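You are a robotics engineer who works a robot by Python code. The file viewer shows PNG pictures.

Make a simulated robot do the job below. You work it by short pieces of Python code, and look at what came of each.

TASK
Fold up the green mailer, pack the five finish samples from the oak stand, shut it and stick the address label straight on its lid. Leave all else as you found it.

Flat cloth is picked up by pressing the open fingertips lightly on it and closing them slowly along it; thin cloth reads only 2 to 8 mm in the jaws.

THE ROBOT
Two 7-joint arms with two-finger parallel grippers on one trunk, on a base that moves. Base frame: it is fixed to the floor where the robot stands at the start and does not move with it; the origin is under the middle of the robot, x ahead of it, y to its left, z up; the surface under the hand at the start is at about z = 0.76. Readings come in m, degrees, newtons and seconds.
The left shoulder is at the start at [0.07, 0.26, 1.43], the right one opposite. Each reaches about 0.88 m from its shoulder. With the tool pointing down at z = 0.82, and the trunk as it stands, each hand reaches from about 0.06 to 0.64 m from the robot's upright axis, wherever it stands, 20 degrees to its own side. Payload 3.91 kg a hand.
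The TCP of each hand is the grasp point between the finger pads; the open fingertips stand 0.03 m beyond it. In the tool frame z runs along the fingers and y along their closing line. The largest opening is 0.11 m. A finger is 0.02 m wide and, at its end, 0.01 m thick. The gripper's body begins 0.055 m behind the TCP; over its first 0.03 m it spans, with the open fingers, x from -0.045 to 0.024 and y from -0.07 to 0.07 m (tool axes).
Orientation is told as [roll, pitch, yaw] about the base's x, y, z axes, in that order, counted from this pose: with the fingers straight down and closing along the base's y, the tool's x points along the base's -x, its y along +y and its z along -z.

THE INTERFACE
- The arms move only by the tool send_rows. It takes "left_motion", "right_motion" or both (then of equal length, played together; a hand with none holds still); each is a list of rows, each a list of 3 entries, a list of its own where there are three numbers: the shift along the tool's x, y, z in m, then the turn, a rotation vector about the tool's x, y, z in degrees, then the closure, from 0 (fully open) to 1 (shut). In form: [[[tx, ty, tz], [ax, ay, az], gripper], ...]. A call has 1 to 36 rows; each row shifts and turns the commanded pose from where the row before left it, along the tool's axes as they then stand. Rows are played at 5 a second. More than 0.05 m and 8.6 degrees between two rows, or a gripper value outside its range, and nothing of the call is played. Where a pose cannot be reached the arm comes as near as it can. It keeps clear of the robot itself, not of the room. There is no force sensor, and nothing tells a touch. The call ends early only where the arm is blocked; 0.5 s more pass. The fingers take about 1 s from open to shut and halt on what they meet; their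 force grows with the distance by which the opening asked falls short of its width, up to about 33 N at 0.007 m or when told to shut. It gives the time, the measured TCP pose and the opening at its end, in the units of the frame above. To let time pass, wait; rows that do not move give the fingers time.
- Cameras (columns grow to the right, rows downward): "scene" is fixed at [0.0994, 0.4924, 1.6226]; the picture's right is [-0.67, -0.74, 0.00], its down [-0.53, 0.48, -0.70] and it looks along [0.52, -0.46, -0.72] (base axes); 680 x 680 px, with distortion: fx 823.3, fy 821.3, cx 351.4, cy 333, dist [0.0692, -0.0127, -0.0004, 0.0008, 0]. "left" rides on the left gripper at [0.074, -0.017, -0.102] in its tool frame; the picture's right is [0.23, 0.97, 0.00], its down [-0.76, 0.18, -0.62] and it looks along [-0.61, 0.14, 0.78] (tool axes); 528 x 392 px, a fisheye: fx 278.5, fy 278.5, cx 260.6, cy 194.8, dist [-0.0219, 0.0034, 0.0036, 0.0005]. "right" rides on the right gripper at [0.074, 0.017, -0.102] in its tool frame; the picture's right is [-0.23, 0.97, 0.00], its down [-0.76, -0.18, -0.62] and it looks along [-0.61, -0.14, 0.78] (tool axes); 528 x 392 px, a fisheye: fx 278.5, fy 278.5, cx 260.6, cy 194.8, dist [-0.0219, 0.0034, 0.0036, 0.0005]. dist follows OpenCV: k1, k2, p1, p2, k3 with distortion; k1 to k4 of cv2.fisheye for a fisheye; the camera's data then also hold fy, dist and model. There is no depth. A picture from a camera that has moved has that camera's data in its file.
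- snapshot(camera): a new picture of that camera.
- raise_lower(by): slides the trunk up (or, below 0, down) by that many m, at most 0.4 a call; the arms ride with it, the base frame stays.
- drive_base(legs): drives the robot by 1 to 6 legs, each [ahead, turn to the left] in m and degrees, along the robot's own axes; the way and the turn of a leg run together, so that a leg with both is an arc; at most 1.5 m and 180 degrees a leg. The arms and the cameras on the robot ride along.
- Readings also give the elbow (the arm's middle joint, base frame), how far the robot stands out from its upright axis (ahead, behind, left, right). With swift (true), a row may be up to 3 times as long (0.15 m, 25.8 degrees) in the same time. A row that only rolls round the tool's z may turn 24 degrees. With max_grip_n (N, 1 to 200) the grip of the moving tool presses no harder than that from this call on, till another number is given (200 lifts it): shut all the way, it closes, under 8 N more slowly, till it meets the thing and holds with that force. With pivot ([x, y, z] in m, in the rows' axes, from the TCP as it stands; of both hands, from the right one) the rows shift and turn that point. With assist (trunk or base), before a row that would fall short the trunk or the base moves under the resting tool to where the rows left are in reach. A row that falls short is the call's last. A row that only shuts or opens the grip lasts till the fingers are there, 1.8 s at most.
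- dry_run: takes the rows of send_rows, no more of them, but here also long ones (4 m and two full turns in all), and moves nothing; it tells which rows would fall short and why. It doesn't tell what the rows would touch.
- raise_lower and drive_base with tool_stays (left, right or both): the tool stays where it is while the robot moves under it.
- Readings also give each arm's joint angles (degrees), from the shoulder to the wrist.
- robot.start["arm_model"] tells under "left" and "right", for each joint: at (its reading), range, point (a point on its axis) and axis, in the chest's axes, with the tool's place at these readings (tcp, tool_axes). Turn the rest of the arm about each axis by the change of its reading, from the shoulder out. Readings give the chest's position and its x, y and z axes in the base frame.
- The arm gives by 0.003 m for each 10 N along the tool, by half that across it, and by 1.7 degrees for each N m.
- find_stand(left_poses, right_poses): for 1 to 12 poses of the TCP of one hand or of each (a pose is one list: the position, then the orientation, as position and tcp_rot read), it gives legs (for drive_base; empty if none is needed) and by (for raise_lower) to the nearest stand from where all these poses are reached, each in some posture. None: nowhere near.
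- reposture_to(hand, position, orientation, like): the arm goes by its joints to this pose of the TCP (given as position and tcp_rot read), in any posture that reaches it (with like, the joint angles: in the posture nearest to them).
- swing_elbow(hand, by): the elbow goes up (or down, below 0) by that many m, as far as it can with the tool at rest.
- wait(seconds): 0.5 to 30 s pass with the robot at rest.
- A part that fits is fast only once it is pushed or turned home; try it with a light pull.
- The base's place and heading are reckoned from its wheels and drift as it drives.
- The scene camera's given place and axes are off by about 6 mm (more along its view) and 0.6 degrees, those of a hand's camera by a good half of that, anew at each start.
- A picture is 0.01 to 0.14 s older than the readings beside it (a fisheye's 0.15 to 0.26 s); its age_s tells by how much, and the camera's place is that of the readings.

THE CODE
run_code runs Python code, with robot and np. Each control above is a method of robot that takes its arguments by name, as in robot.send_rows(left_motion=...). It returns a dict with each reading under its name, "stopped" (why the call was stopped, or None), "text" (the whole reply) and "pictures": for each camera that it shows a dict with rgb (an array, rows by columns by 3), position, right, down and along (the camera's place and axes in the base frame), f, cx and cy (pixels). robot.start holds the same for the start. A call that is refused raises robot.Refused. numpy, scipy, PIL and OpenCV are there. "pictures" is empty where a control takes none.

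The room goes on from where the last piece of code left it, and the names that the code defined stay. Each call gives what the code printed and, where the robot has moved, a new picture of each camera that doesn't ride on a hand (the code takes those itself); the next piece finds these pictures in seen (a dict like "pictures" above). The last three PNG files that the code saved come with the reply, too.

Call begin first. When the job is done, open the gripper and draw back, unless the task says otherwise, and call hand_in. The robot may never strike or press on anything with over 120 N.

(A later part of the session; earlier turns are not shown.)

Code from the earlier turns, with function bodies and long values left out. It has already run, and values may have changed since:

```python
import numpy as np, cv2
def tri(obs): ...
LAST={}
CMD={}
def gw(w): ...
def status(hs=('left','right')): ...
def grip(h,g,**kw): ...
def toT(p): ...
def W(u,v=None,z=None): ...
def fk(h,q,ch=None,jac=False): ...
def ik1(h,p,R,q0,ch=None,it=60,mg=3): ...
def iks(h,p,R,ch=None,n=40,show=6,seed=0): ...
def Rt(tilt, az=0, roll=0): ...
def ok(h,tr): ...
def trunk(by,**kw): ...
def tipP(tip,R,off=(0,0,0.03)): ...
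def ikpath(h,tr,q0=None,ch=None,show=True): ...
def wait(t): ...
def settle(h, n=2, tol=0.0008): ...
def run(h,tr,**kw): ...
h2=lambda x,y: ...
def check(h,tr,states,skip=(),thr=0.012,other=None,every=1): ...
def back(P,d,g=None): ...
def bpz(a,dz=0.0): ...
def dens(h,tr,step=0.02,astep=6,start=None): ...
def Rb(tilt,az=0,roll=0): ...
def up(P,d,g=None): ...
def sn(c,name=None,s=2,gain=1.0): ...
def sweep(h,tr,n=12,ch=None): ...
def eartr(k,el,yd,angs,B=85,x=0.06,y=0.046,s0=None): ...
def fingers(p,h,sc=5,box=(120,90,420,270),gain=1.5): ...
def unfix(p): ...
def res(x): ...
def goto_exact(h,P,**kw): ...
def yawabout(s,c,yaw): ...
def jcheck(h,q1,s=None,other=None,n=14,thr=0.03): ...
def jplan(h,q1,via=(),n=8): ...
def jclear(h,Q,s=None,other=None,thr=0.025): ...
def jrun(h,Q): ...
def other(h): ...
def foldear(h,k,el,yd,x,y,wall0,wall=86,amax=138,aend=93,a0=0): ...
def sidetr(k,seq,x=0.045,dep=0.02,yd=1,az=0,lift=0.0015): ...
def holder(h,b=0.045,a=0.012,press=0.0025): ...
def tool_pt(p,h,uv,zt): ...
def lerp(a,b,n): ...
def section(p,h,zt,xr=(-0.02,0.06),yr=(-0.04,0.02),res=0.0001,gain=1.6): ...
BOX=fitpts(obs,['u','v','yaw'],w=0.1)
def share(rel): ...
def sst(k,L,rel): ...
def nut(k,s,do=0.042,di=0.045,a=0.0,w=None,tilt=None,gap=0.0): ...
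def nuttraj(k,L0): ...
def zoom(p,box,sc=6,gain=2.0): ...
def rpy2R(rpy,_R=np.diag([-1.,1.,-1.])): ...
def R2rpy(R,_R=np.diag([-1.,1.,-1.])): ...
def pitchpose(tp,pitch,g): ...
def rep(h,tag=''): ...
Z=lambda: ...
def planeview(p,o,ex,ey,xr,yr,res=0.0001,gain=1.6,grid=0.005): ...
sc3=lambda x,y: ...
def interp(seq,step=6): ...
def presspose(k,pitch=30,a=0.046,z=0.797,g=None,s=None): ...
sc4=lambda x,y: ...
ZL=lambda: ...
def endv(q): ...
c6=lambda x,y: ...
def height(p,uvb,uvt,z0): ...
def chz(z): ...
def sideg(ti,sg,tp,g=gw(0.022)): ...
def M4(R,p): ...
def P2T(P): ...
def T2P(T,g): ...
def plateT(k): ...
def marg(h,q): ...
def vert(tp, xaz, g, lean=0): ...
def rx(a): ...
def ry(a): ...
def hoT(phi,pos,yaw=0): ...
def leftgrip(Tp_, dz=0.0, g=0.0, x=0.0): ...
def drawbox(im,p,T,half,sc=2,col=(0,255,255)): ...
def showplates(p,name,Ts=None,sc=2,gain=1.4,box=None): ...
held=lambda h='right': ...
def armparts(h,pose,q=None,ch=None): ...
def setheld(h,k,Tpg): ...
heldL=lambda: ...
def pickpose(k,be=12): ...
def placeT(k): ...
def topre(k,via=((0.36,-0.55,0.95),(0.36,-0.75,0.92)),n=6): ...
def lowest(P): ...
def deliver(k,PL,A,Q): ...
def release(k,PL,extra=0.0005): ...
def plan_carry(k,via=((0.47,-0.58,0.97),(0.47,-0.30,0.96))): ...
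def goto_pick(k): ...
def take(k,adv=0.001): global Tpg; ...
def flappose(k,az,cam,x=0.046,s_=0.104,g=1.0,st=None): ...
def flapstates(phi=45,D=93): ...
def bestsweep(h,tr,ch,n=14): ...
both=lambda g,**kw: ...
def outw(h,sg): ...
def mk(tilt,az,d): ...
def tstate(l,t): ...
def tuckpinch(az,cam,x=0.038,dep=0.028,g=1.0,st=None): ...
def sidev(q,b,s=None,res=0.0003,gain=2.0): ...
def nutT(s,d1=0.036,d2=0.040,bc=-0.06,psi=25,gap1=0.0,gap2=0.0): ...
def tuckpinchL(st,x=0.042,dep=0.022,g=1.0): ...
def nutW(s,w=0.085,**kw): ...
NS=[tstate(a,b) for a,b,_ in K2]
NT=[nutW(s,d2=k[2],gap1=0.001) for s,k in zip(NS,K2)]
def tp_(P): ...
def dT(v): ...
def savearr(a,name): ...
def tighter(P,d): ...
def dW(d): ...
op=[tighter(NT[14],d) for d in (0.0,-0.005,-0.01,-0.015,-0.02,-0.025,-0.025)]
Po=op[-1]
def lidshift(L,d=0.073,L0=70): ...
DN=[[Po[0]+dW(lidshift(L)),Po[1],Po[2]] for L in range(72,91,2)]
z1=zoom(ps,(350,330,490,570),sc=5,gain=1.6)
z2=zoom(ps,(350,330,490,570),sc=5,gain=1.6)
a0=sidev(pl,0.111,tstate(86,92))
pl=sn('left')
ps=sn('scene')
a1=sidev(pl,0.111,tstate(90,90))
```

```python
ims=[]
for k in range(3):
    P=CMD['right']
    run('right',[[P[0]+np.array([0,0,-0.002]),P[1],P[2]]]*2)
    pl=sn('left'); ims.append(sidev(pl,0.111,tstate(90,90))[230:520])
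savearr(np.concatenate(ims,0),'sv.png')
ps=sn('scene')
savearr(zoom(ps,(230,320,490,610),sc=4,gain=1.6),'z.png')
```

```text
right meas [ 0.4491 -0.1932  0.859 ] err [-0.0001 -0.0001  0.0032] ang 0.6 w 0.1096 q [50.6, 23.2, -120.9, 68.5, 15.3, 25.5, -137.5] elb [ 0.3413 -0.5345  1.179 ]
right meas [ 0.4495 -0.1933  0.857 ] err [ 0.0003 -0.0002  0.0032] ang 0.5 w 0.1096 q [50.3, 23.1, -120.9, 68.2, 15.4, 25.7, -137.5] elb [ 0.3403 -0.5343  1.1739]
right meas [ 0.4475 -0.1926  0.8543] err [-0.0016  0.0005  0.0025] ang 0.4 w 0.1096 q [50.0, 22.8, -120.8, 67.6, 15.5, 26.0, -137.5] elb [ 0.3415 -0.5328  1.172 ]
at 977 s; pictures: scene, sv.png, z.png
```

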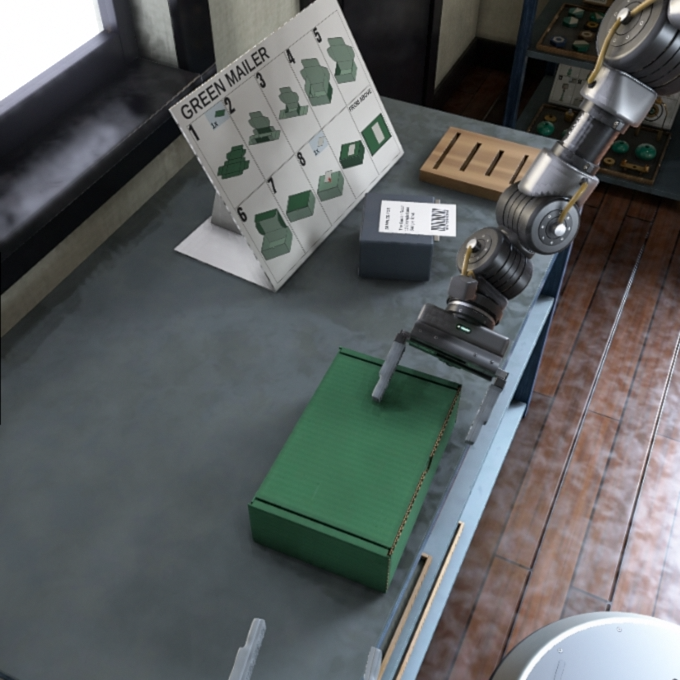

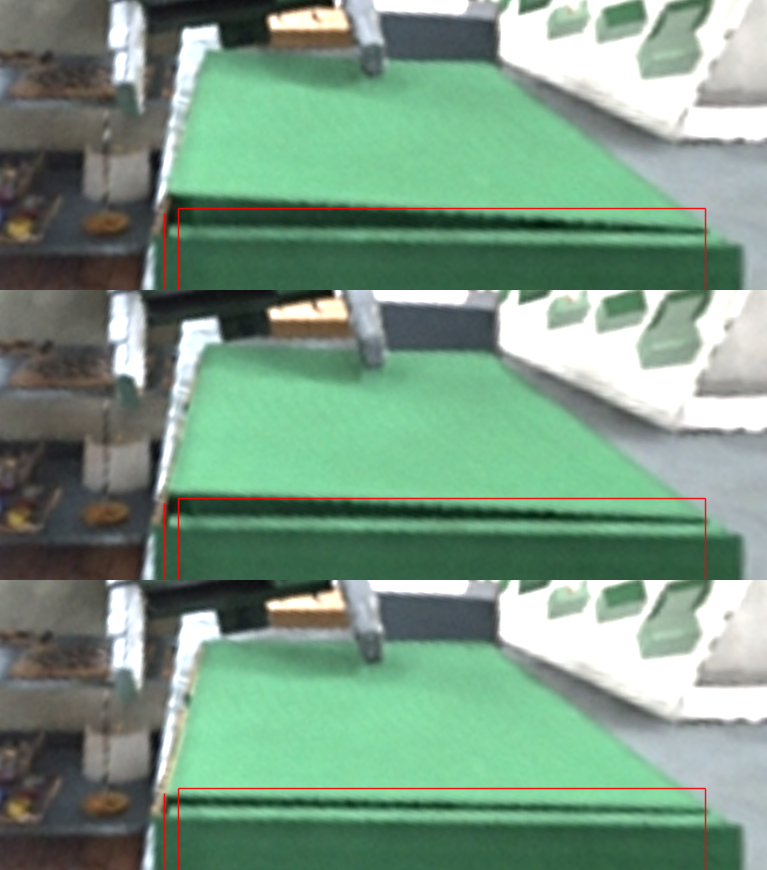

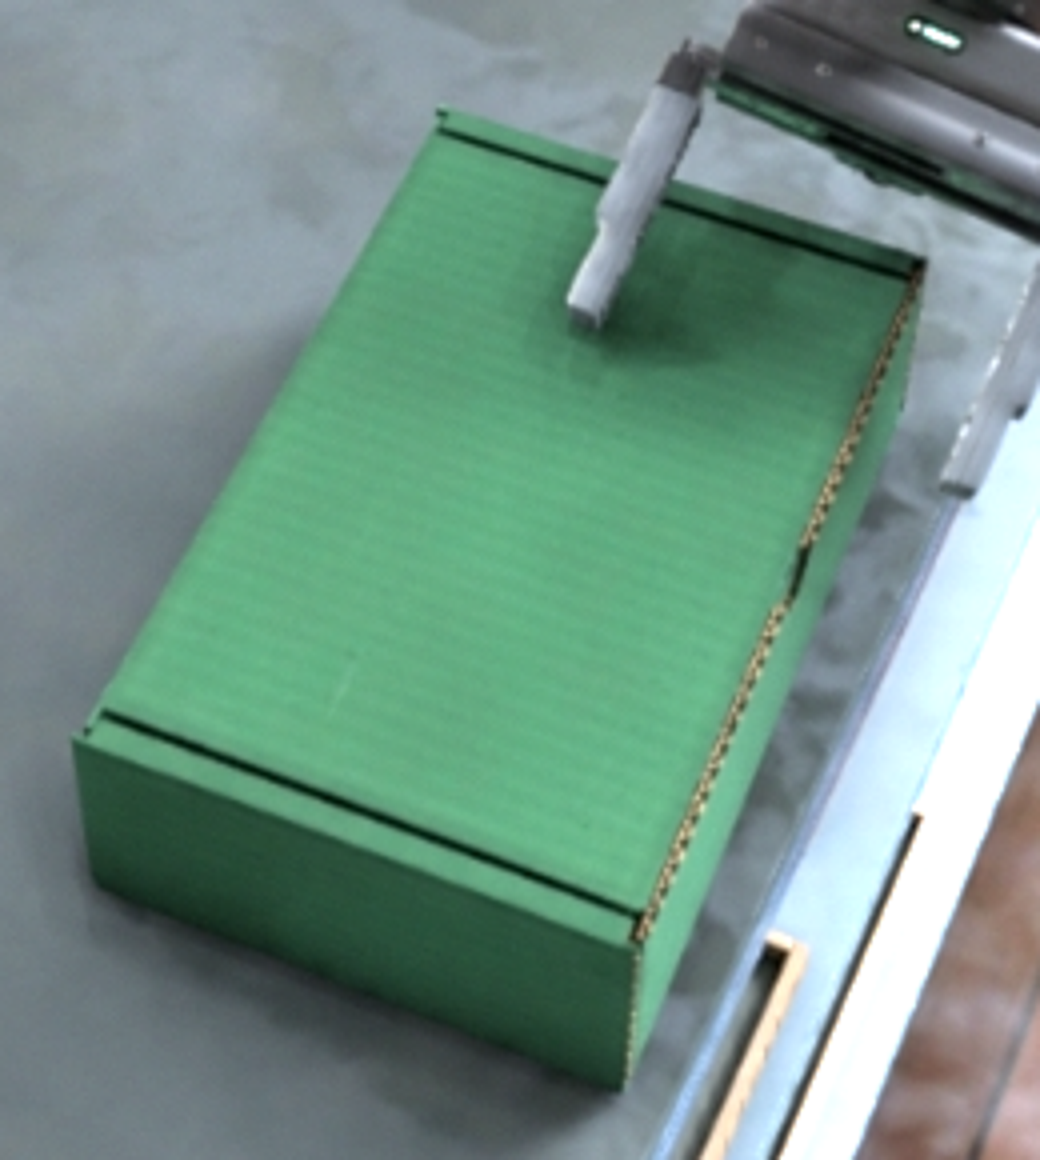

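```python
ims=[]
P=CMD['right']
run('right',[[P[0]+np.array([0,0,-0.002]),P[1],P[2]]]*3)
pl=sn('left'); ims.append(sidev(pl,0.111,tstate(90,90))[230:520])
P=CMD['right']
run('right',[up(P,d) for d in (0.003,0.006,0.01,0.015,0.025,0.04,0.06)])
pl=sn('left'); ims.append(sidev(pl,0.111,tstate(90,90))[230:520])
wait(3)
pl=sn('left'); ims.append(sidev(pl,0.111,tstate(90,90))[230:520])
savearr(np.concatenate(ims,0),'sv.png')
ps=sn('scene')
savearr(zoom(ps,(230,320,490,610),sc=4,gain=1.6),'z.png')
```

```text
right meas [ 0.4492 -0.1922  0.8522] err [0.     0.0009 0.0024] ang 0.7 w 0.1096 q [49.6, 22.4, -120.7, 66.7, 15.7, 26.4, -137.6] elb [ 0.3365 -0.5297  1.1704]
right meas [ 0.4504 -0.1943  0.9086] err [ 0.0012 -0.0012 -0.0012] ang 0.3 w 0.1095 q [56.8, 27.8, -121.4, 81.5, 12.3, 19.0, -136.9] elb [ 0.3567 -0.5615  1.2119]
at 982 s; pictures: scene, sv.png, z.png
```

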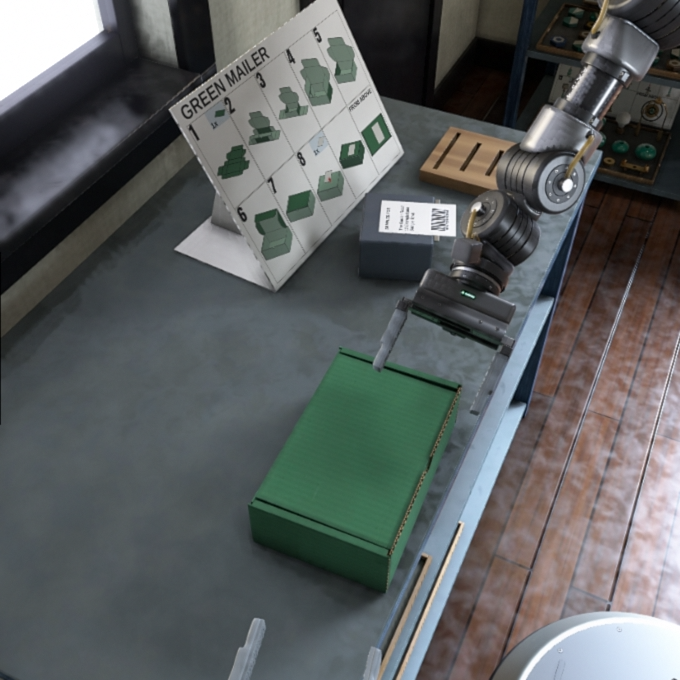

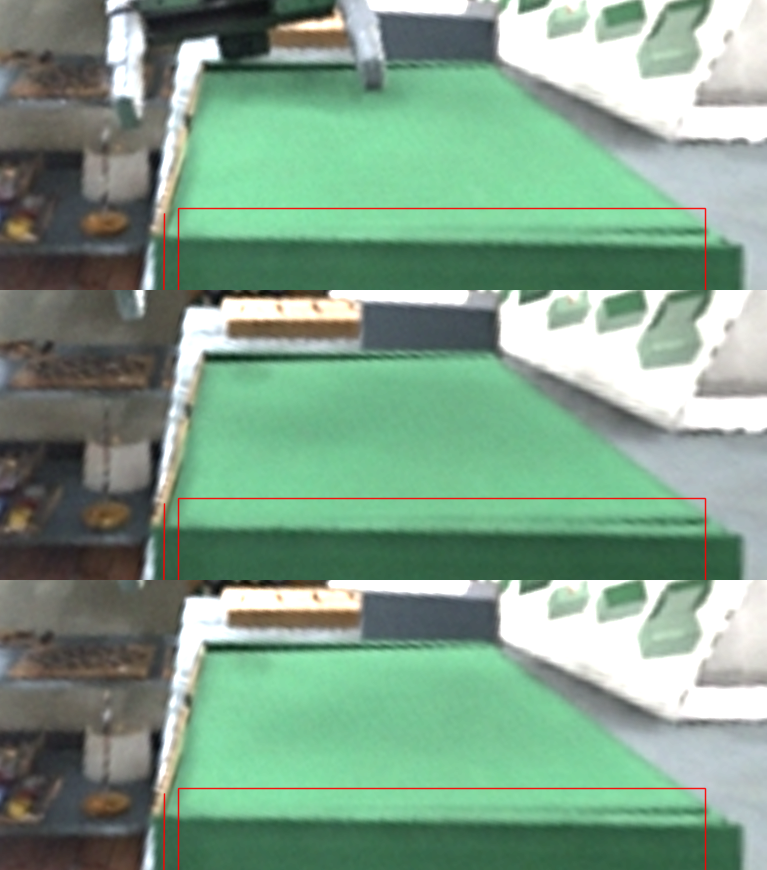

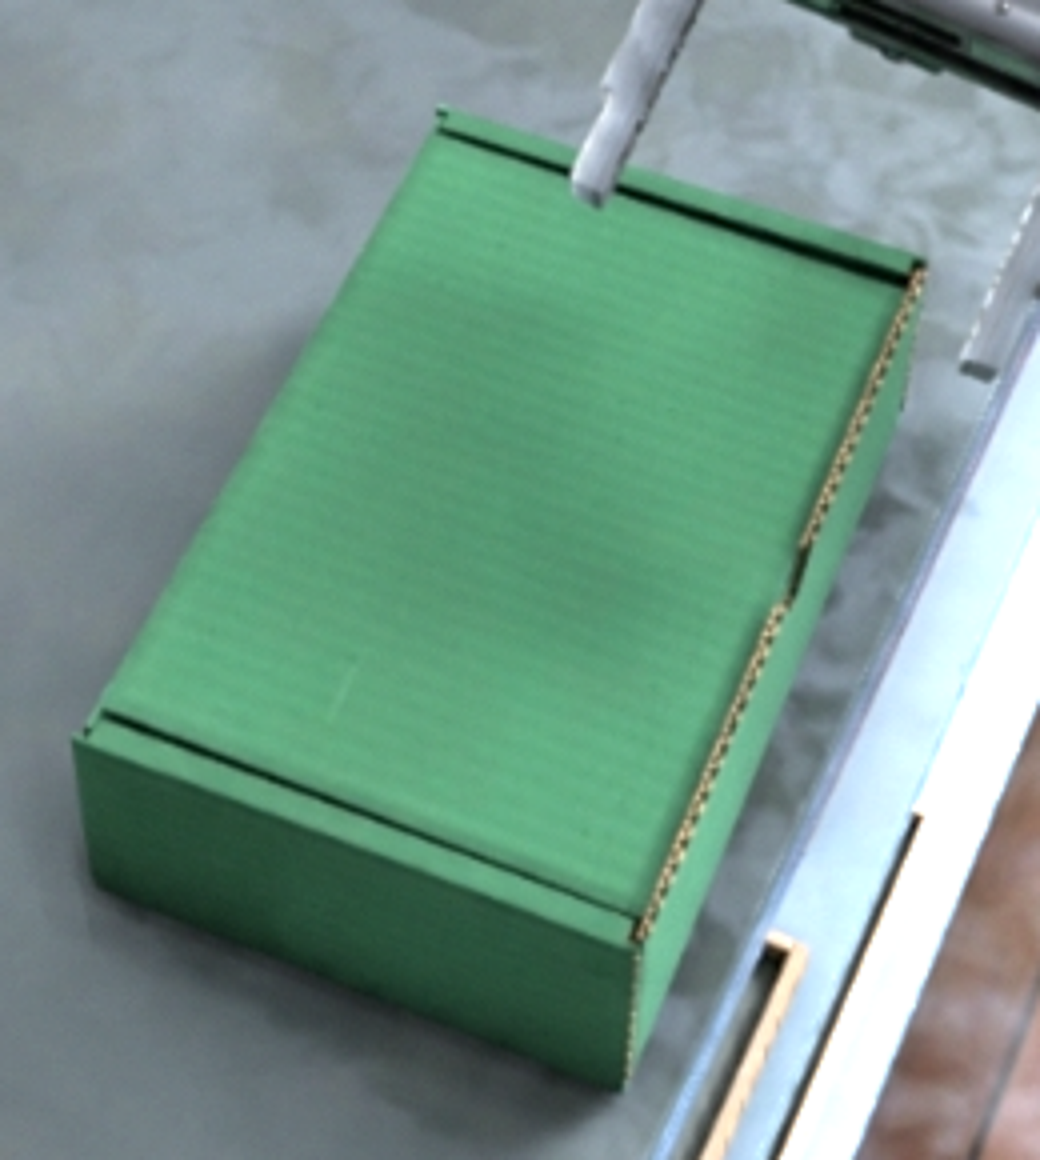

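```python
BOX['lid']=90.5; BOX['tuck']=90; BOX['u']=0.5005
for roll in (90,-90):
  for tilt in (90,75):
    Rp=Rb(tilt,20.7,roll); Rq=Rb(tilt,0.8,roll)
    print('roll',roll,'tilt',tilt,np.round(dT(Rp[:,0]),2),np.round(dT(Rp[:,1]),2),np.round(dT(Rp[:,2]),2))
    for cz in (1.417,1.33):
        print(' trunk',cz,'pinch'); iks('right',tipP([0.56,-0.54,0.835],Rp),Rp,ch=chz(cz),n=16,show=3)
        print(' trunk',cz,'place'); iks('right',tipP([0.457,-0.129,0.86],Rq),Rq,ch=chz(cz),n=16,show=3)
print(LAST['text'][:1500] if isinstance(LAST,dict) and 'text' in LAST else type(LAST))
```

```text
roll 90 tilt 90 [ 0.37 -0.93  0.  ] [ 0. -0. -1.] [ 0.93  0.37 -0.  ]
 trunk 1.417 pinch
  m28 [ 13.  24. -29.  30.   7.  58. -56.] elb [ 0.18 -0.55  1.08]
  m24 [ 15.  23. -36.  26.  20.  59. -45.] elb [ 0.19 -0.54  1.08]
  m16 [ 19.  23. -14.  18. -30.  61. -90.] elb [ 0.21 -0.55  1.09]
 trunk 1.417 place
  m4 [ -2. -19. -44.  40.  55.  36. -70.] elb [ 0.09 -0.27  1.06]
  m4 [ -4. -19. -40.  44.  49.  38. -76.] elb [ 0.08 -0.27  1.06]
  m4 [ -6. -19. -32.  49.  37.  41. -86.] elb [ 0.06 -0.27  1.06]
 trunk 1.33 pinch
  m62 [  4.  39. -38.  66.  22.  34. -43.] elb [ 0.12 -0.63  1.03]
  m61 [  2.  38. -32.  67.  16.  34. -48.] elb [ 0.11 -0.63  1.02]
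  m51 [  7.  41. -50.  64.  33.  31. -35.] elb [ 0.13 -0.64  1.04]
 trunk 1.33 place
  m13 [ -9. -10. -51.  75.  50.  18. -89.] elb [ 0.04 -0.32  0.96]
  m11 [-11. -12. -46.  76.  44.  21. -93.] elb [ 0.02 -0.31  0.97]
  m5 [ -18.  -18.  -30.   79.   24.   26. -105.] elb [-0.01 -0.27  0.98]
roll 90 tilt 75 [ 0.37 -0.93  0.  ] [-0.24 -0.09 -0.97] [ 0.9   0.35 -0.26]
 trunk 1.417 pinch
  m55 [  8.  36. -40.  57.  10.  28. -48.] elb [ 0.14 -0.62  1.11]
  m54 [  9.  37. -44.  56.  14.  27. -45.] elb [ 0.14 -0.62  1.11]
  m52 [ 15.  40. -64.  54.  30.  24. -30.] elb [ 0.16 -0.63  1.12]
 trunk 1.417 place
  m11 [ -7. -12. -48.  66.  47.   8. -85.] elb [ 0.05 -0.31  1.05]
  m9 [ -9. -14. -43.  67.  43.  11. -89.] elb [ 0.04 -0.3   1.06]
  m9 [-10. -14. -41.  68.  41.  12. -90.] elb [ 0.04 -0.29  1.06]
 trunk 1.33 pinch
  m63 [  9.  51. -52.  80.  21.  11. -37.] elb [ 0.13 -0.69  1.08]
  m63 [  5.  49. -43.  81.  14.  12. -42.] elb [ 0.12 -0.68  1.07]
  m63 [  4.  48. -41.  81.  12.  13. -43.] elb [ 0.11 -0.68  1.07]
 trunk 1.33 place
  m14 [-10.  -9. -53.  89.  51.  -4. -98.] elb [ 0.03 -0.32  0.96]
  m13 [-11. -10. -51.  89.  50.  -4. -99.] elb [ 0.03 -0.32  0.96]
  m5 [  60.  -11. -141.   92.   -9. -110.   58.] elb [ 0.38 -0.32  1.12]
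roll -90 tilt 90 [-0.37  0.93  0.  ] [ 0. -0.  1.] [ 0.93  0.37 -0.  ]
 trunk 1.417 pinch
  m28 [ 13.  24. -21.  30.  -8.  58. 110.] elb [ 0.18 -0.55  1.08]
  m13 [ 20.  23. -15.  15. -31.  63.  89.] elb [ 0.22 -0.55  1.1 ]
  m12 [ 21.  23. -15.  14. -31.  64.  89.] elb [ 0.22 -0.55  1.1 ]
 trunk 1.417 place
  m4 [ -4. -19. -40.  44.  49.  38. 104.] elb [ 0.08 -0.27  1.06]
  m3 [  3. -20. -54.  29.  67.  30. 124.] elb [ 0.11 -0.25  1.07]
  m3 [ -8. -20. -27.  51.  31.  42.  89.] elb [ 0.06 -0.26  1.07]
 trunk 1.33 pinch
  m53 [ -2.  30.  -9.  67. -12.  35. 113.] elb [ 0.09 -0.59  1.  ]
  m24 [  5.  15.  32.  56. -60.  20.  77.] elb [ 0.13 -0.52  0.97]
  m13 [ 16.  43. -73.  59.  52.  25. 159.] elb [ 0.16 -0.65  1.05]
 trunk 1.33 place
  m11 [  2.  -5. -75.  69.  73.   4. 105.] elb [ 0.1  -0.34  0.96]
  m3 [-19. -20. -26.  80.  19.  27.  72.] elb [-0.01 -0.26  0.99]
roll -90 tilt 75 [-0.37  0.93  0.  ] [0.24 0.09 0.97] [ 0.9   0.35 -0.26]
 trunk 1.417 pinch
  m20 [ 33.   3. 127.  38. -63. -74.   7.] elb [ 0.27 -0.45  1.09]
  m16 [ 15.  12.  57.  33. -68. -10.  50.] elb [ 0.19 -0.51  1.07]
  m12 [ 22.   7.  90.  29. -72. -40.  31.] elb [ 0.21 -0.49  1.07]
 trunk 1.417 place
  m16 [  1.  -7. -68.  61.  63.  -4. 109.] elb [ 0.09 -0.33  1.05]
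  m5 [ 14.  -6. -99.  54.  79. -29. 126.] elb [ 0.16 -0.34  1.05]
  m5 [-13. -18. -31.  70.  30.  15.  81.] elb [ 0.02 -0.27  1.07]
 trunk 1.33 pinch
  m9 [  51.   -4.  109.   73.   63. -106.  -95.] elb [ 0.36 -0.41  1.08]
  m8 [  59.   -3.  139.   80.  -19. -104.  -38.] elb [ 0.39 -0.41  1.12]
  m7 [  49.   -3.  106.   70.   72. -108. -102.] elb [ 0.36 -0.42  1.08]
 trunk 1.33 place
  m16 [  1.  -3. -71.  85.  68. -14.  91.] elb [ 0.09 -0.36  0.95]
  m3 [  54.   -7. -127.   90.  -40. -112. -105.] elb [ 0.37 -0.34  1.1 ]
  m3 [  54.   -7. -127.   90.  -41. -112. -104.] elb [ 0.37 -0.34  1.09]
<class 'dict'>
at 982 s; pictures: none, as the robot has not moved
```

```python
Rv1=Rb(65,20.7,0)
V1=[tipP([0.53,-0.552,0.93],Rv1),Rv1,0.0]
Rm=Rb(65,55,0)
mid=[tipP([0.50,-0.36,0.96],Rm),Rm,0.0]
t=dens('right',[up(CMD['right'],0.04),mid,V1],step=0.03,astep=7)
Q=ikpath('right',t)
print(ok('right',t))
print(check('right',t,[BOX]*len(t),thr=0.03))
```

```text
0 True [  59.   29. -121.   86.   11.   17. -136.] [ 0.36 -0.57  1.23]
2 True [  61.   35. -121.   92.   12.   14. -135.] [ 0.35 -0.6   1.24]
4 True [  59.   43. -119.   96.   15.   11. -131.] [ 0.32 -0.65  1.25]
6 True [  57.   49. -117.   98.   18.    8. -127.] [ 0.29 -0.68  1.26]
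8 True [  56.   55. -116.   99.   21.    6. -123.] [ 0.26 -0.7   1.27]
10 True [  52.   59. -114.   98.   27.    3. -120.] [ 0.24 -0.72  1.27]
12 True [  48.   61. -113.   95.   33.   -0. -116.] [ 0.22 -0.73  1.27]
14 True [  44.   62. -111.   92.   38.   -4. -112.] [ 0.2  -0.73  1.26]
15 True [  42.   63. -110.   90.   40.   -6. -109.] [ 0.2  -0.73  1.26]
True
check right 16 {}
[(array([  59.2065,   29.4065, -121.348 ,   85.8925,   11.2727,   17.2289, -136.4181]), True), (array([  61.4554,   30.8039, -121.3308,   89.8773,   10.2524,   15.3144, -135.8516]), True), (array([  60.631 ,   34.9151, -120.5744,   92.1379,   11.9275,   13.6277, -134.5512]), True), (array([  59.7703,   38.8192, -119.8081,   94.0512,   13.605 ,   12.1166, -133.0756]), True), (array([  58.8927,   42.5128, -119.029 ,   95.6501,   15.2694,   10.7299, -131.4056]), True), (array([  58.018 ,   45.9929, -118.2383,   96.9625,   16.9026,    9.4194, -129.5274]), True), (array([  57.1672,   49.2582, -117.4405,   98.0126,   18.4824,    8.1406, -127.4332]), True), (array([  56.3623,   52.3095, -116.6421,   98.8217,   19.9816,    6.8537, -125.1205]), True), (array([  55.6263,   55.1497, -115.8503,   99.4077,   21.368 ,    5.5252, -122.5919]), True), (array([  53.5938,   57.0121, -115.1277,   98.7951,   24.3002,    4.1819, -121.4256]), True), (array([  51.5679,   58.5809, -114.3615,   97.9224,   27.225 ,    2.7896, -119.9984]), True), (array([  49.5773,   59.8682, -113.5579,   96.8038,   30.0864,    1.3092, -118.3145]), True), (array([  47.6492,   60.8908, -112.7213,   95.4514,   32.8237,   -0.2891, -116.3842]), True), (array([  45.8088,   61.668 , -111.854 ,   93.8757,   35.3732,   -2.0256, -114.2212]), True), (array([  44.078 ,   62.2209, -110.9563,   92.0861,   37.6711,   -3.9096, -111.8405]), True), (array([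  42.4747,   62.5704, -110.0269,   90.0897,   39.6557,   -5.9397, -109.257 ]), True)]
at 982 s; pictures: scene
```

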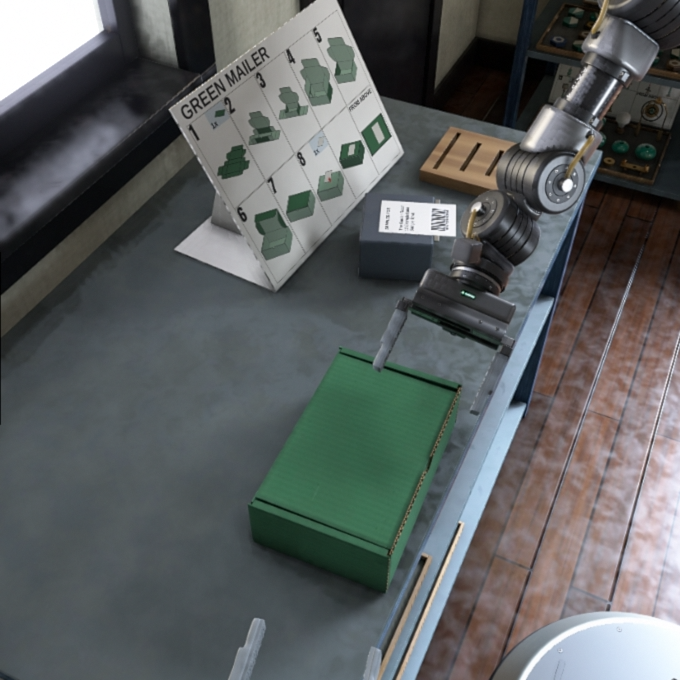

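```python
run('right',t)
pv1=sn('right','r.png')
```

```text
right meas [ 0.5058 -0.5636  0.9436] err [ 0.0011 -0.0017  0.0009] ang 0.3 w 0.1095 q [43.0, 62.6, -110.4, 90.0, 39.3, -5.9, -108.7] elb [ 0.201  -0.7305  1.2613]
at 986 s; pictures: scene, r.png
```

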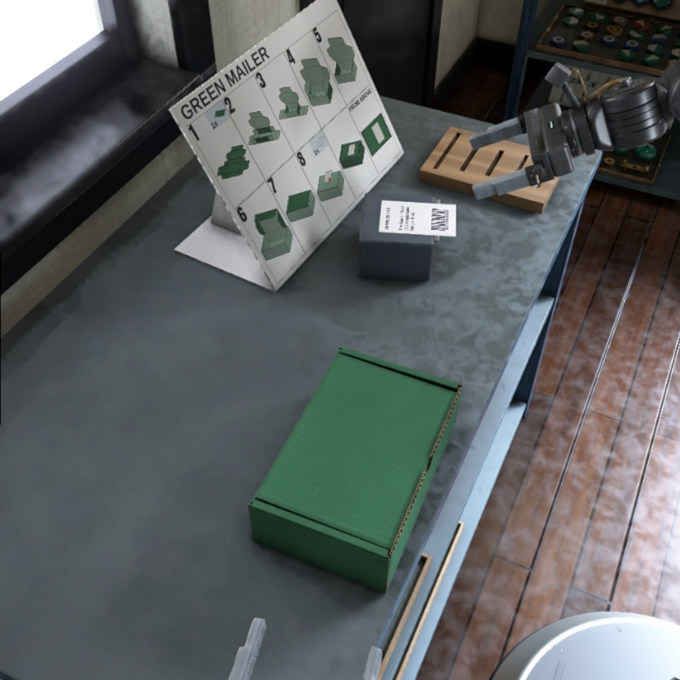

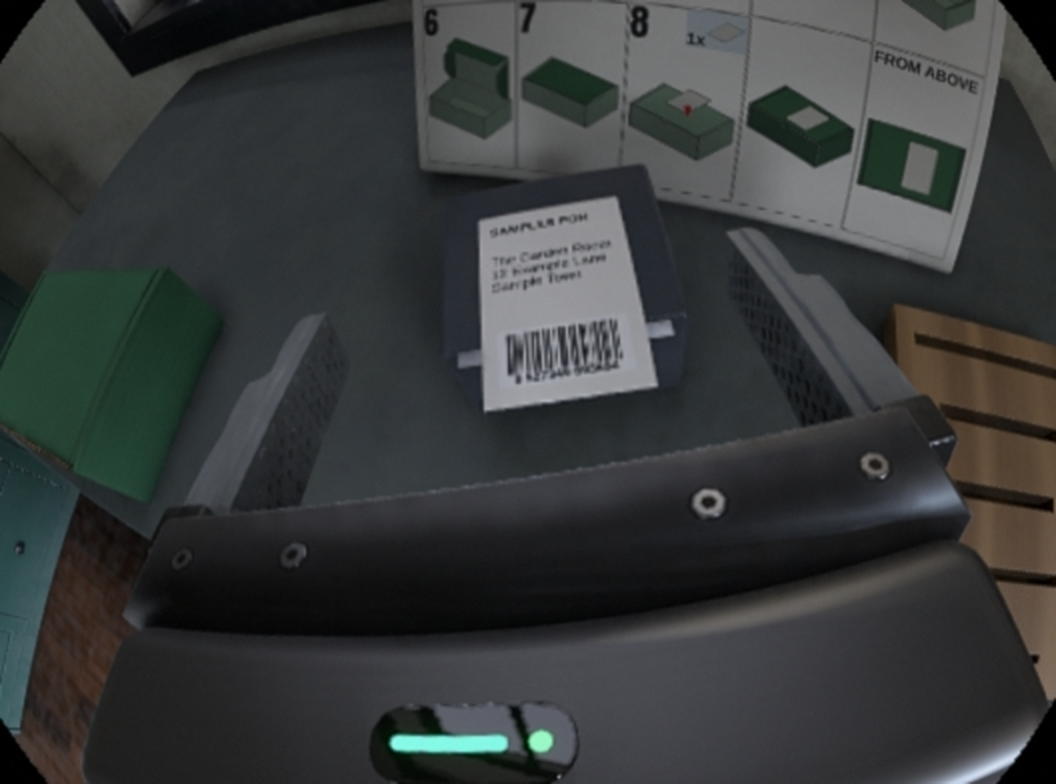

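```python
R2=Rb(70,45,0); V2=[tipP([0.555,-0.62,0.90],R2),R2,0.0]
R3=Rb(70,0,0); V3=[tipP([0.54,-0.49,0.90],R3),R3,0.0]
t=dens('right',[V2]); print(ok('right',t)); check('right',t,[BOX]*len(t),thr=0.02)
run('right',t); pv2=sn('right','r2.png')
t=dens('right',[V1,V3]); print(ok('right',t)); check('right',t,[BOX]*len(t),thr=0.02)
run('right',t); pv3=sn('right','r3.png')
```

```text
True
check right 5 {}
right meas [ 0.5376 -0.6407  0.9107] err [ 0.0023 -0.0005  0.0004] ang 0.3 w 0.1095 q [33.4, 46.3, -93.8, 30.8, 43.8, 53.7, -92.7] elb [ 0.2291 -0.6615  1.1773]
True
check right 9 {}
right meas [ 0.5114 -0.4908  0.9097] err [-0.0004 -0.0004 -0.0006] ang 0.3 w 0.1095 q [31.9, 45.9, -105.0, 89.0, 60.9, -31.6, -120.0] elb [ 0.2154 -0.6573  1.1685]
at 990 s; pictures: scene, r2.png, r3.png
```

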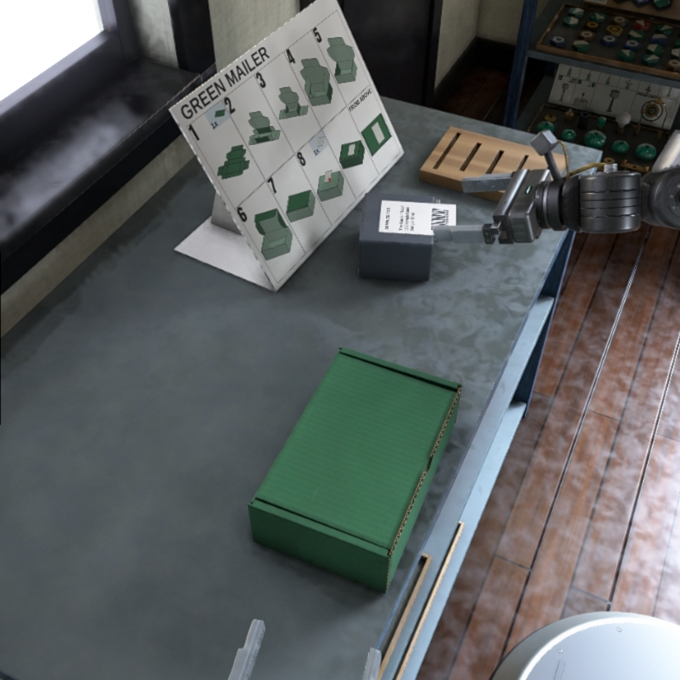

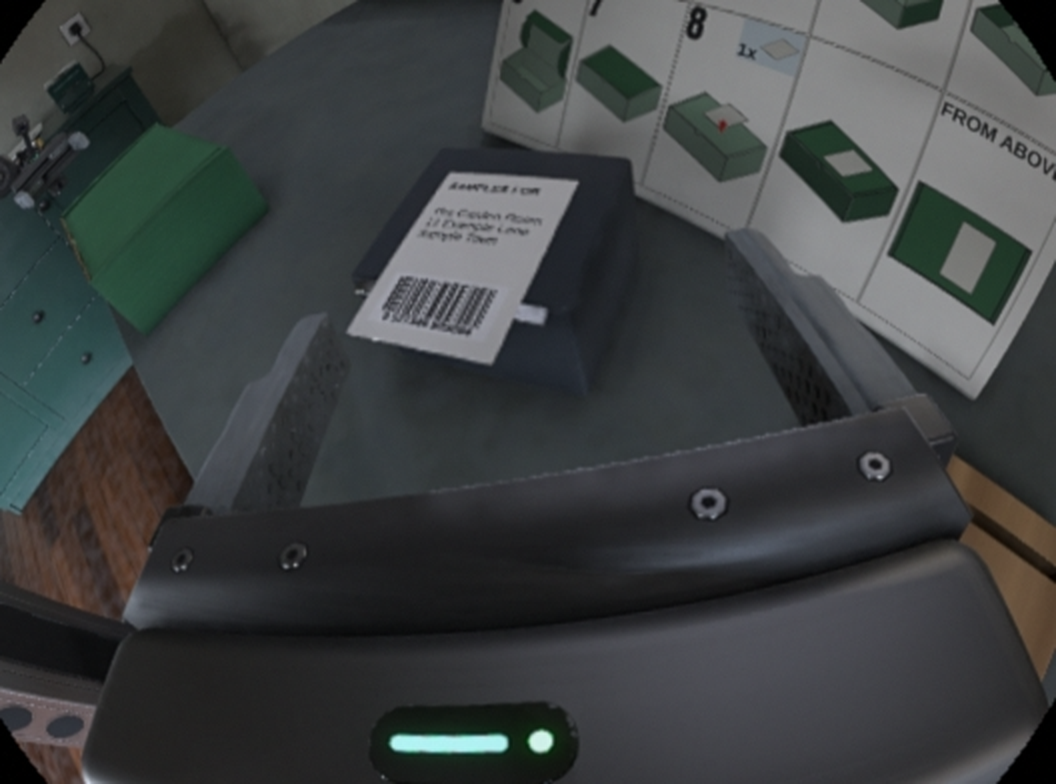

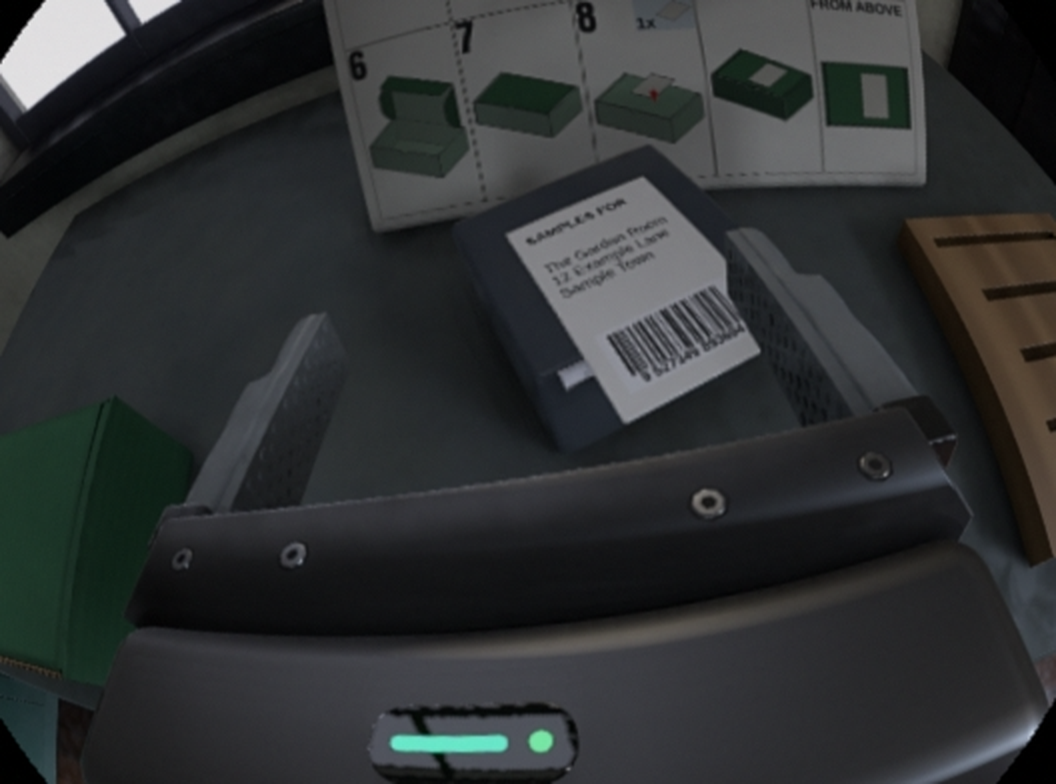

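```python
obsL={'FL':[(480,221),(450,172),(507,233)],'FR':[(616,197),(579,180),(644,177)],'NR':[(657,387),(492,364),(761,351)],'NL':[(484,411),(347,332),(627,423)]}
print(h2(480,221))
LC={}
for k,v in obsL.items():
    r=tri([(p,h2(*uv)) for p,uv in zip((pv1,pv2,pv3),v)])
    print(k,r)
    LC[k]=r
print('peel L',tri([(pv1,h2(458,359)),(pv3,h2(561,381))]))
print('peel R',tri([(pv1,h2(672,327)),(pv2,h2(546,316))]))
```

```text
(239.75, 110.25)
FL (array([ 0.6384, -0.4742,  0.8354]), [array([-1.2, -0.2]), array([0.5, 0.4]), array([ 0.8, -0.2])])
FR (array([ 0.6647, -0.5453,  0.8348]), [array([-1.1, -0.5]), array([0.4, 1.1]), array([ 0.5, -0.7])])
NR (array([ 0.5623, -0.5781,  0.8202]), [array([-6.9, -0.6]), array([2.8, 2.6]), array([ 4.1, -2.3])])
NL (array([ 0.5313, -0.5129,  0.8345]), [array([-0.4, -0.5]), array([-0.1,  1. ]), array([ 0. , -0.7])])
peel L (array([ 0.5558, -0.4903,  0.8296]), [array([0. , 0.3]), array([-0.2, -0.3])])
peel R (array([ 0.5876, -0.5872,  0.8348]), [array([-0. , -0.7]), array([-0.2,  0.7])])
at 990 s; pictures: none, as the robot has not moved
```

```python
LC['NR']=tri([(pv1,h2(657,387)),(pv2,h2(492,364))]); print(LC['NR'])
C={k:v[0] for k,v in LC.items()}
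print('len',np.linalg.norm(C['FL']-C['NL']),np.linalg.norm(C['FR']-C['NR']),'wid',np.linalg.norm(C['FL']-C['FR']),np.linalg.norm(C['NL']-C['NR']))
for a,b in (('FL','NL'),('FR','NR'),('FL','FR'),('NL','NR')):
    d=C[a]-C[b]; print(a,b,np.degrees(np.arctan2(d[1],d[0])))
print('near mid',(C['NL']+C['NR'])/2,'centre',sum(C.values())/4)
savearr(np.concatenate([zoom(pv1,(210,70,360,220),sc=5,gain=2),zoom(pv2,(165,65,330,215),sc=5,gain=2)],1),'z.png')
```

```text
(array([ 0.5565, -0.5854,  0.8363]), [array([-0.1, -1.3]), array([-0.4,  1.3])])
len 0.11390064211817437 0.11540195222640871 wid 0.07574364866124499 0.07682327209302145
FL NL 19.847325544132303
FR NR 20.372435195853512
FL FR 110.30558702128671
NL NR 109.18754993825144
near mid [ 0.5439 -0.5492  0.8354] centre [ 0.5977 -0.5295  0.8352]
at 990 s; pictures: z.png
```

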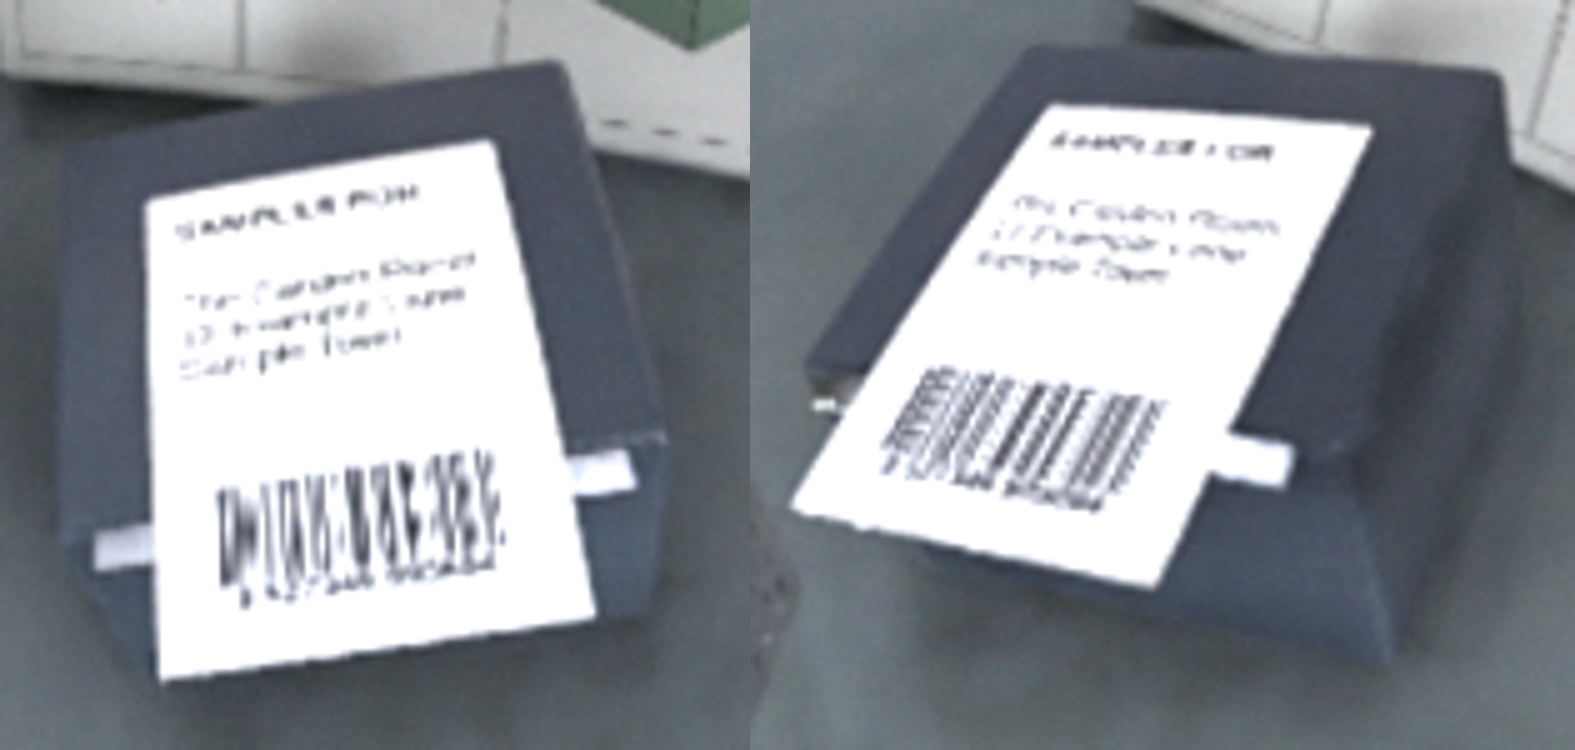

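```python
LY=20.0; ld=np.array([np.cos(np.radians(LY)),np.sin(np.radians(LY)),0]); LN=np.array([0.5439,-0.5492,0.8353])
# azimuth convention check
for az in (20.0,19.0,18.8):
    print(az,np.degrees(np.arctan2(*dT(Rb(90,az,90)[:,2])[[1,0]])))
tl=dens('left',[up(CMD['left'],0.14)])
tr_=dens('right',[up(back(CMD['right'],0.03),0.10)])
print(ok('left',tl),ok('right',tr_))
run('left',tl); run('right',tr_)
r=trunk(-0.077)
status()
```

```text
20.0 20.800000000000008
19.0 19.800000000000008
18.8 19.60000000000001
True True
left meas [0.4348 0.1588 1.01  ] err [ 0.0004 -0.0006  0.001 ] ang 0.2 w 0.0999 q [36.2, 58.4, -95.1, 77.5, 31.2, 63.2, -119.3] elb [0.2181 0.4182 1.2319]
right meas [ 0.4844 -0.4916  1.0215] err [ 0.0008 -0.0008  0.001 ] ang 0.3 w 0.1095 q [36.2, 56.6, -105.8, 116.2, 68.5, -38.8, -137.8] elb [ 0.2035 -0.7097  1.2217]
chest [ 0.0078 -0.1469  1.3373]
left meas [0.4353 0.1596 0.9331] err [0. 0. 0.] ang 0.0 w 0.0999 q [35.0, 58.4, -92.6, 77.5, 28.4, 63.7, -121.1] elb [0.2117 0.4163 1.1536]
right meas [ 0.4838 -0.4916  0.9455] err [0. 0. 0.] ang 0.0 w 0.1095 q [36.1, 56.5, -105.7, 115.9, 68.5, -38.6, -137.5] elb [ 0.2026 -0.7084  1.1464]
at 995 s; pictures: scene
```

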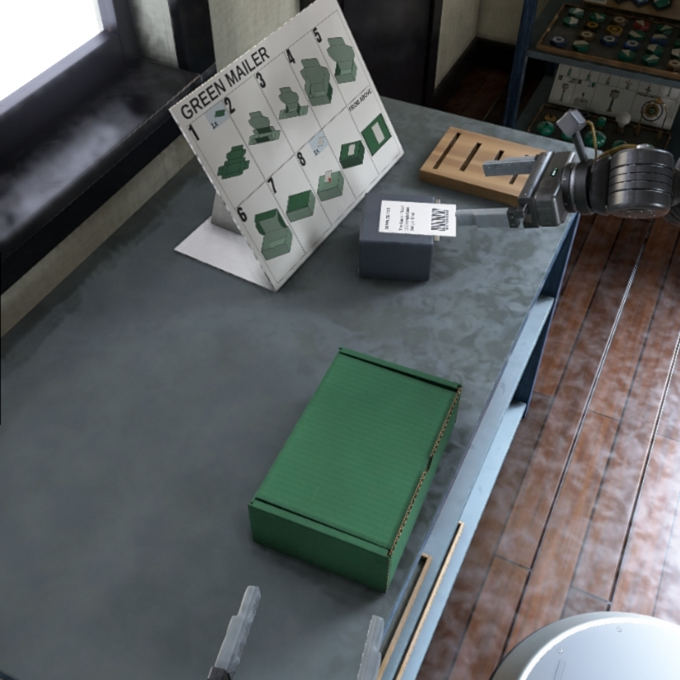

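```python
Rp=Rt(90,LY,90); print(np.round(dT(Rp[:,0]),3),np.round(dT(Rp[:,1]),3),np.round(dT(Rp[:,2]),3))
pre_hi=[tipP(LN-0.04*ld+np.array([0,0,0.06]),Rp),Rp,gw(0.03)]
q1,okk=ik1('right',pre_hi[0],Rp,np.array([4,45,-42,80,22,34,-43.]))[:2]
print(q1,okk)
Q=jplan('right',q1)
print(jclear('right',Q,BOX,other('right')))
for q in Q:
    p,R=fk('right',q)[:2]; print(np.round(q),np.round(toT(p),3))
```

```text
[ 0.342 -0.94   0.   ] [ 0. -0. -1.] [ 0.94   0.342 -0.   ]
[ -8.0062  49.6308 -36.1373  84.7398  29.2981  25.2346 -40.5085] True
jclear {}
{}
[  29.   58.  -98.  113.   64.  -31. -125.] [ 0.484 -0.502  0.938]
[  22.   59.  -89.  109.   60.  -23. -113.] [ 0.483 -0.512  0.932]
[  16.   59.  -81.  105.   56.  -15. -101.] [ 0.482 -0.522  0.926]
[ 10.  59. -72. 101.  51.  -6. -89.] [ 0.481 -0.532  0.92 ]
[  4.  58. -63.  97.  46.   2. -77.] [ 0.48  -0.543  0.914]
[ -1.  56. -54.  93.  41.  10. -65.] [ 0.48  -0.553  0.908]
[ -5.  53. -45.  89.  35.  18. -53.] [ 0.479 -0.563  0.901]
[ -8.  50. -36.  85.  29.  25. -41.] [ 0.478 -0.573  0.895]
at 995 s; pictures: none, as the robot has not moved
```

```python
jrun('right',Q)
rep('right')
grip('right',gw(0.03))
pre=[tipP(LN-0.025*ld,Rp),Rp,gw(0.03)]
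t=dens('right',[pre_hi,[tipP(LN-0.04*ld,Rp),Rp,gw(0.03)],pre],step=0.015)
print(ok('right',t)); check('right',t,[BOX]*len(t),thr=0.025)
```

```text
right meas [ 0.4776 -0.5709  0.8955] err [-0.0003  0.0009  0.0003] ang 0.1 w 0.1095 q [-8.3, 49.3, -35.4, 84.8, 28.5, 25.3, -41.0] elb [ 0.0628 -0.679   1.0777]
 [ 0.5058 -0.5606  0.8954] [-0.3  0.9  0.3] ang 0.1 0.1095
right meas [ 0.4776 -0.5709  0.8953] err [-0.0003  0.0009  0.0001] ang 0.2 w 0.0297 q [-8.3, 49.3, -35.4, 84.8, 28.5, 25.3, -40.9] elb [ 0.0628 -0.679   1.0777]
True
check right 7 {('body', 'table'): (19, 4)}
at 1004 s; pictures: scene
```

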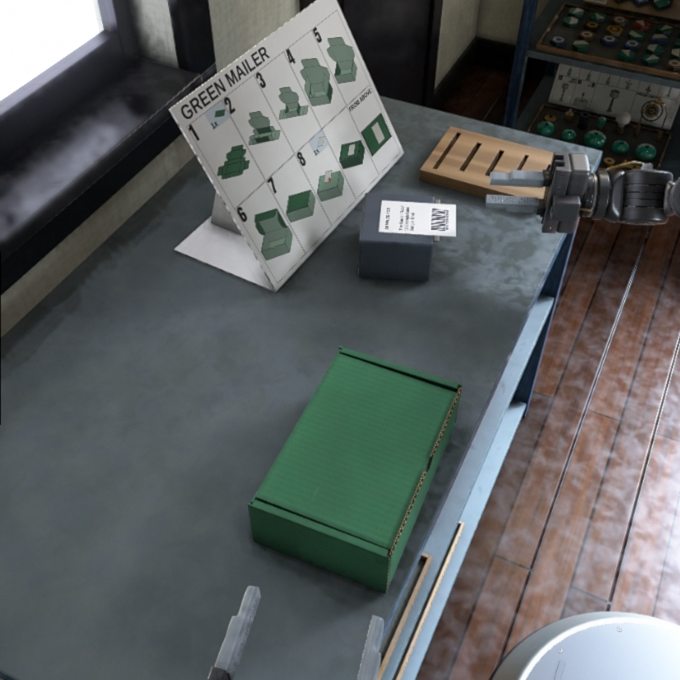

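```python
run('right',t)
settle('right')
pr=sn('right','r.png',gain=1.5)
savearr(zoom(sn('scene'),(350,160,560,290),sc=5,gain=1.2),'z.png')
```

```text
right meas [ 0.4919 -0.5674  0.8365] err [-0.0003  0.0006  0.0012] ang 0.2 w 0.0297 q [-2.2, 40.8, -37.1, 68.2, 26.6, 34.7, -41.5] elb [ 0.0885 -0.6435  1.0379]
right left over [ 0.3 -0.6  0.3]
at 1007 s; pictures: scene, r.png, z.png
```

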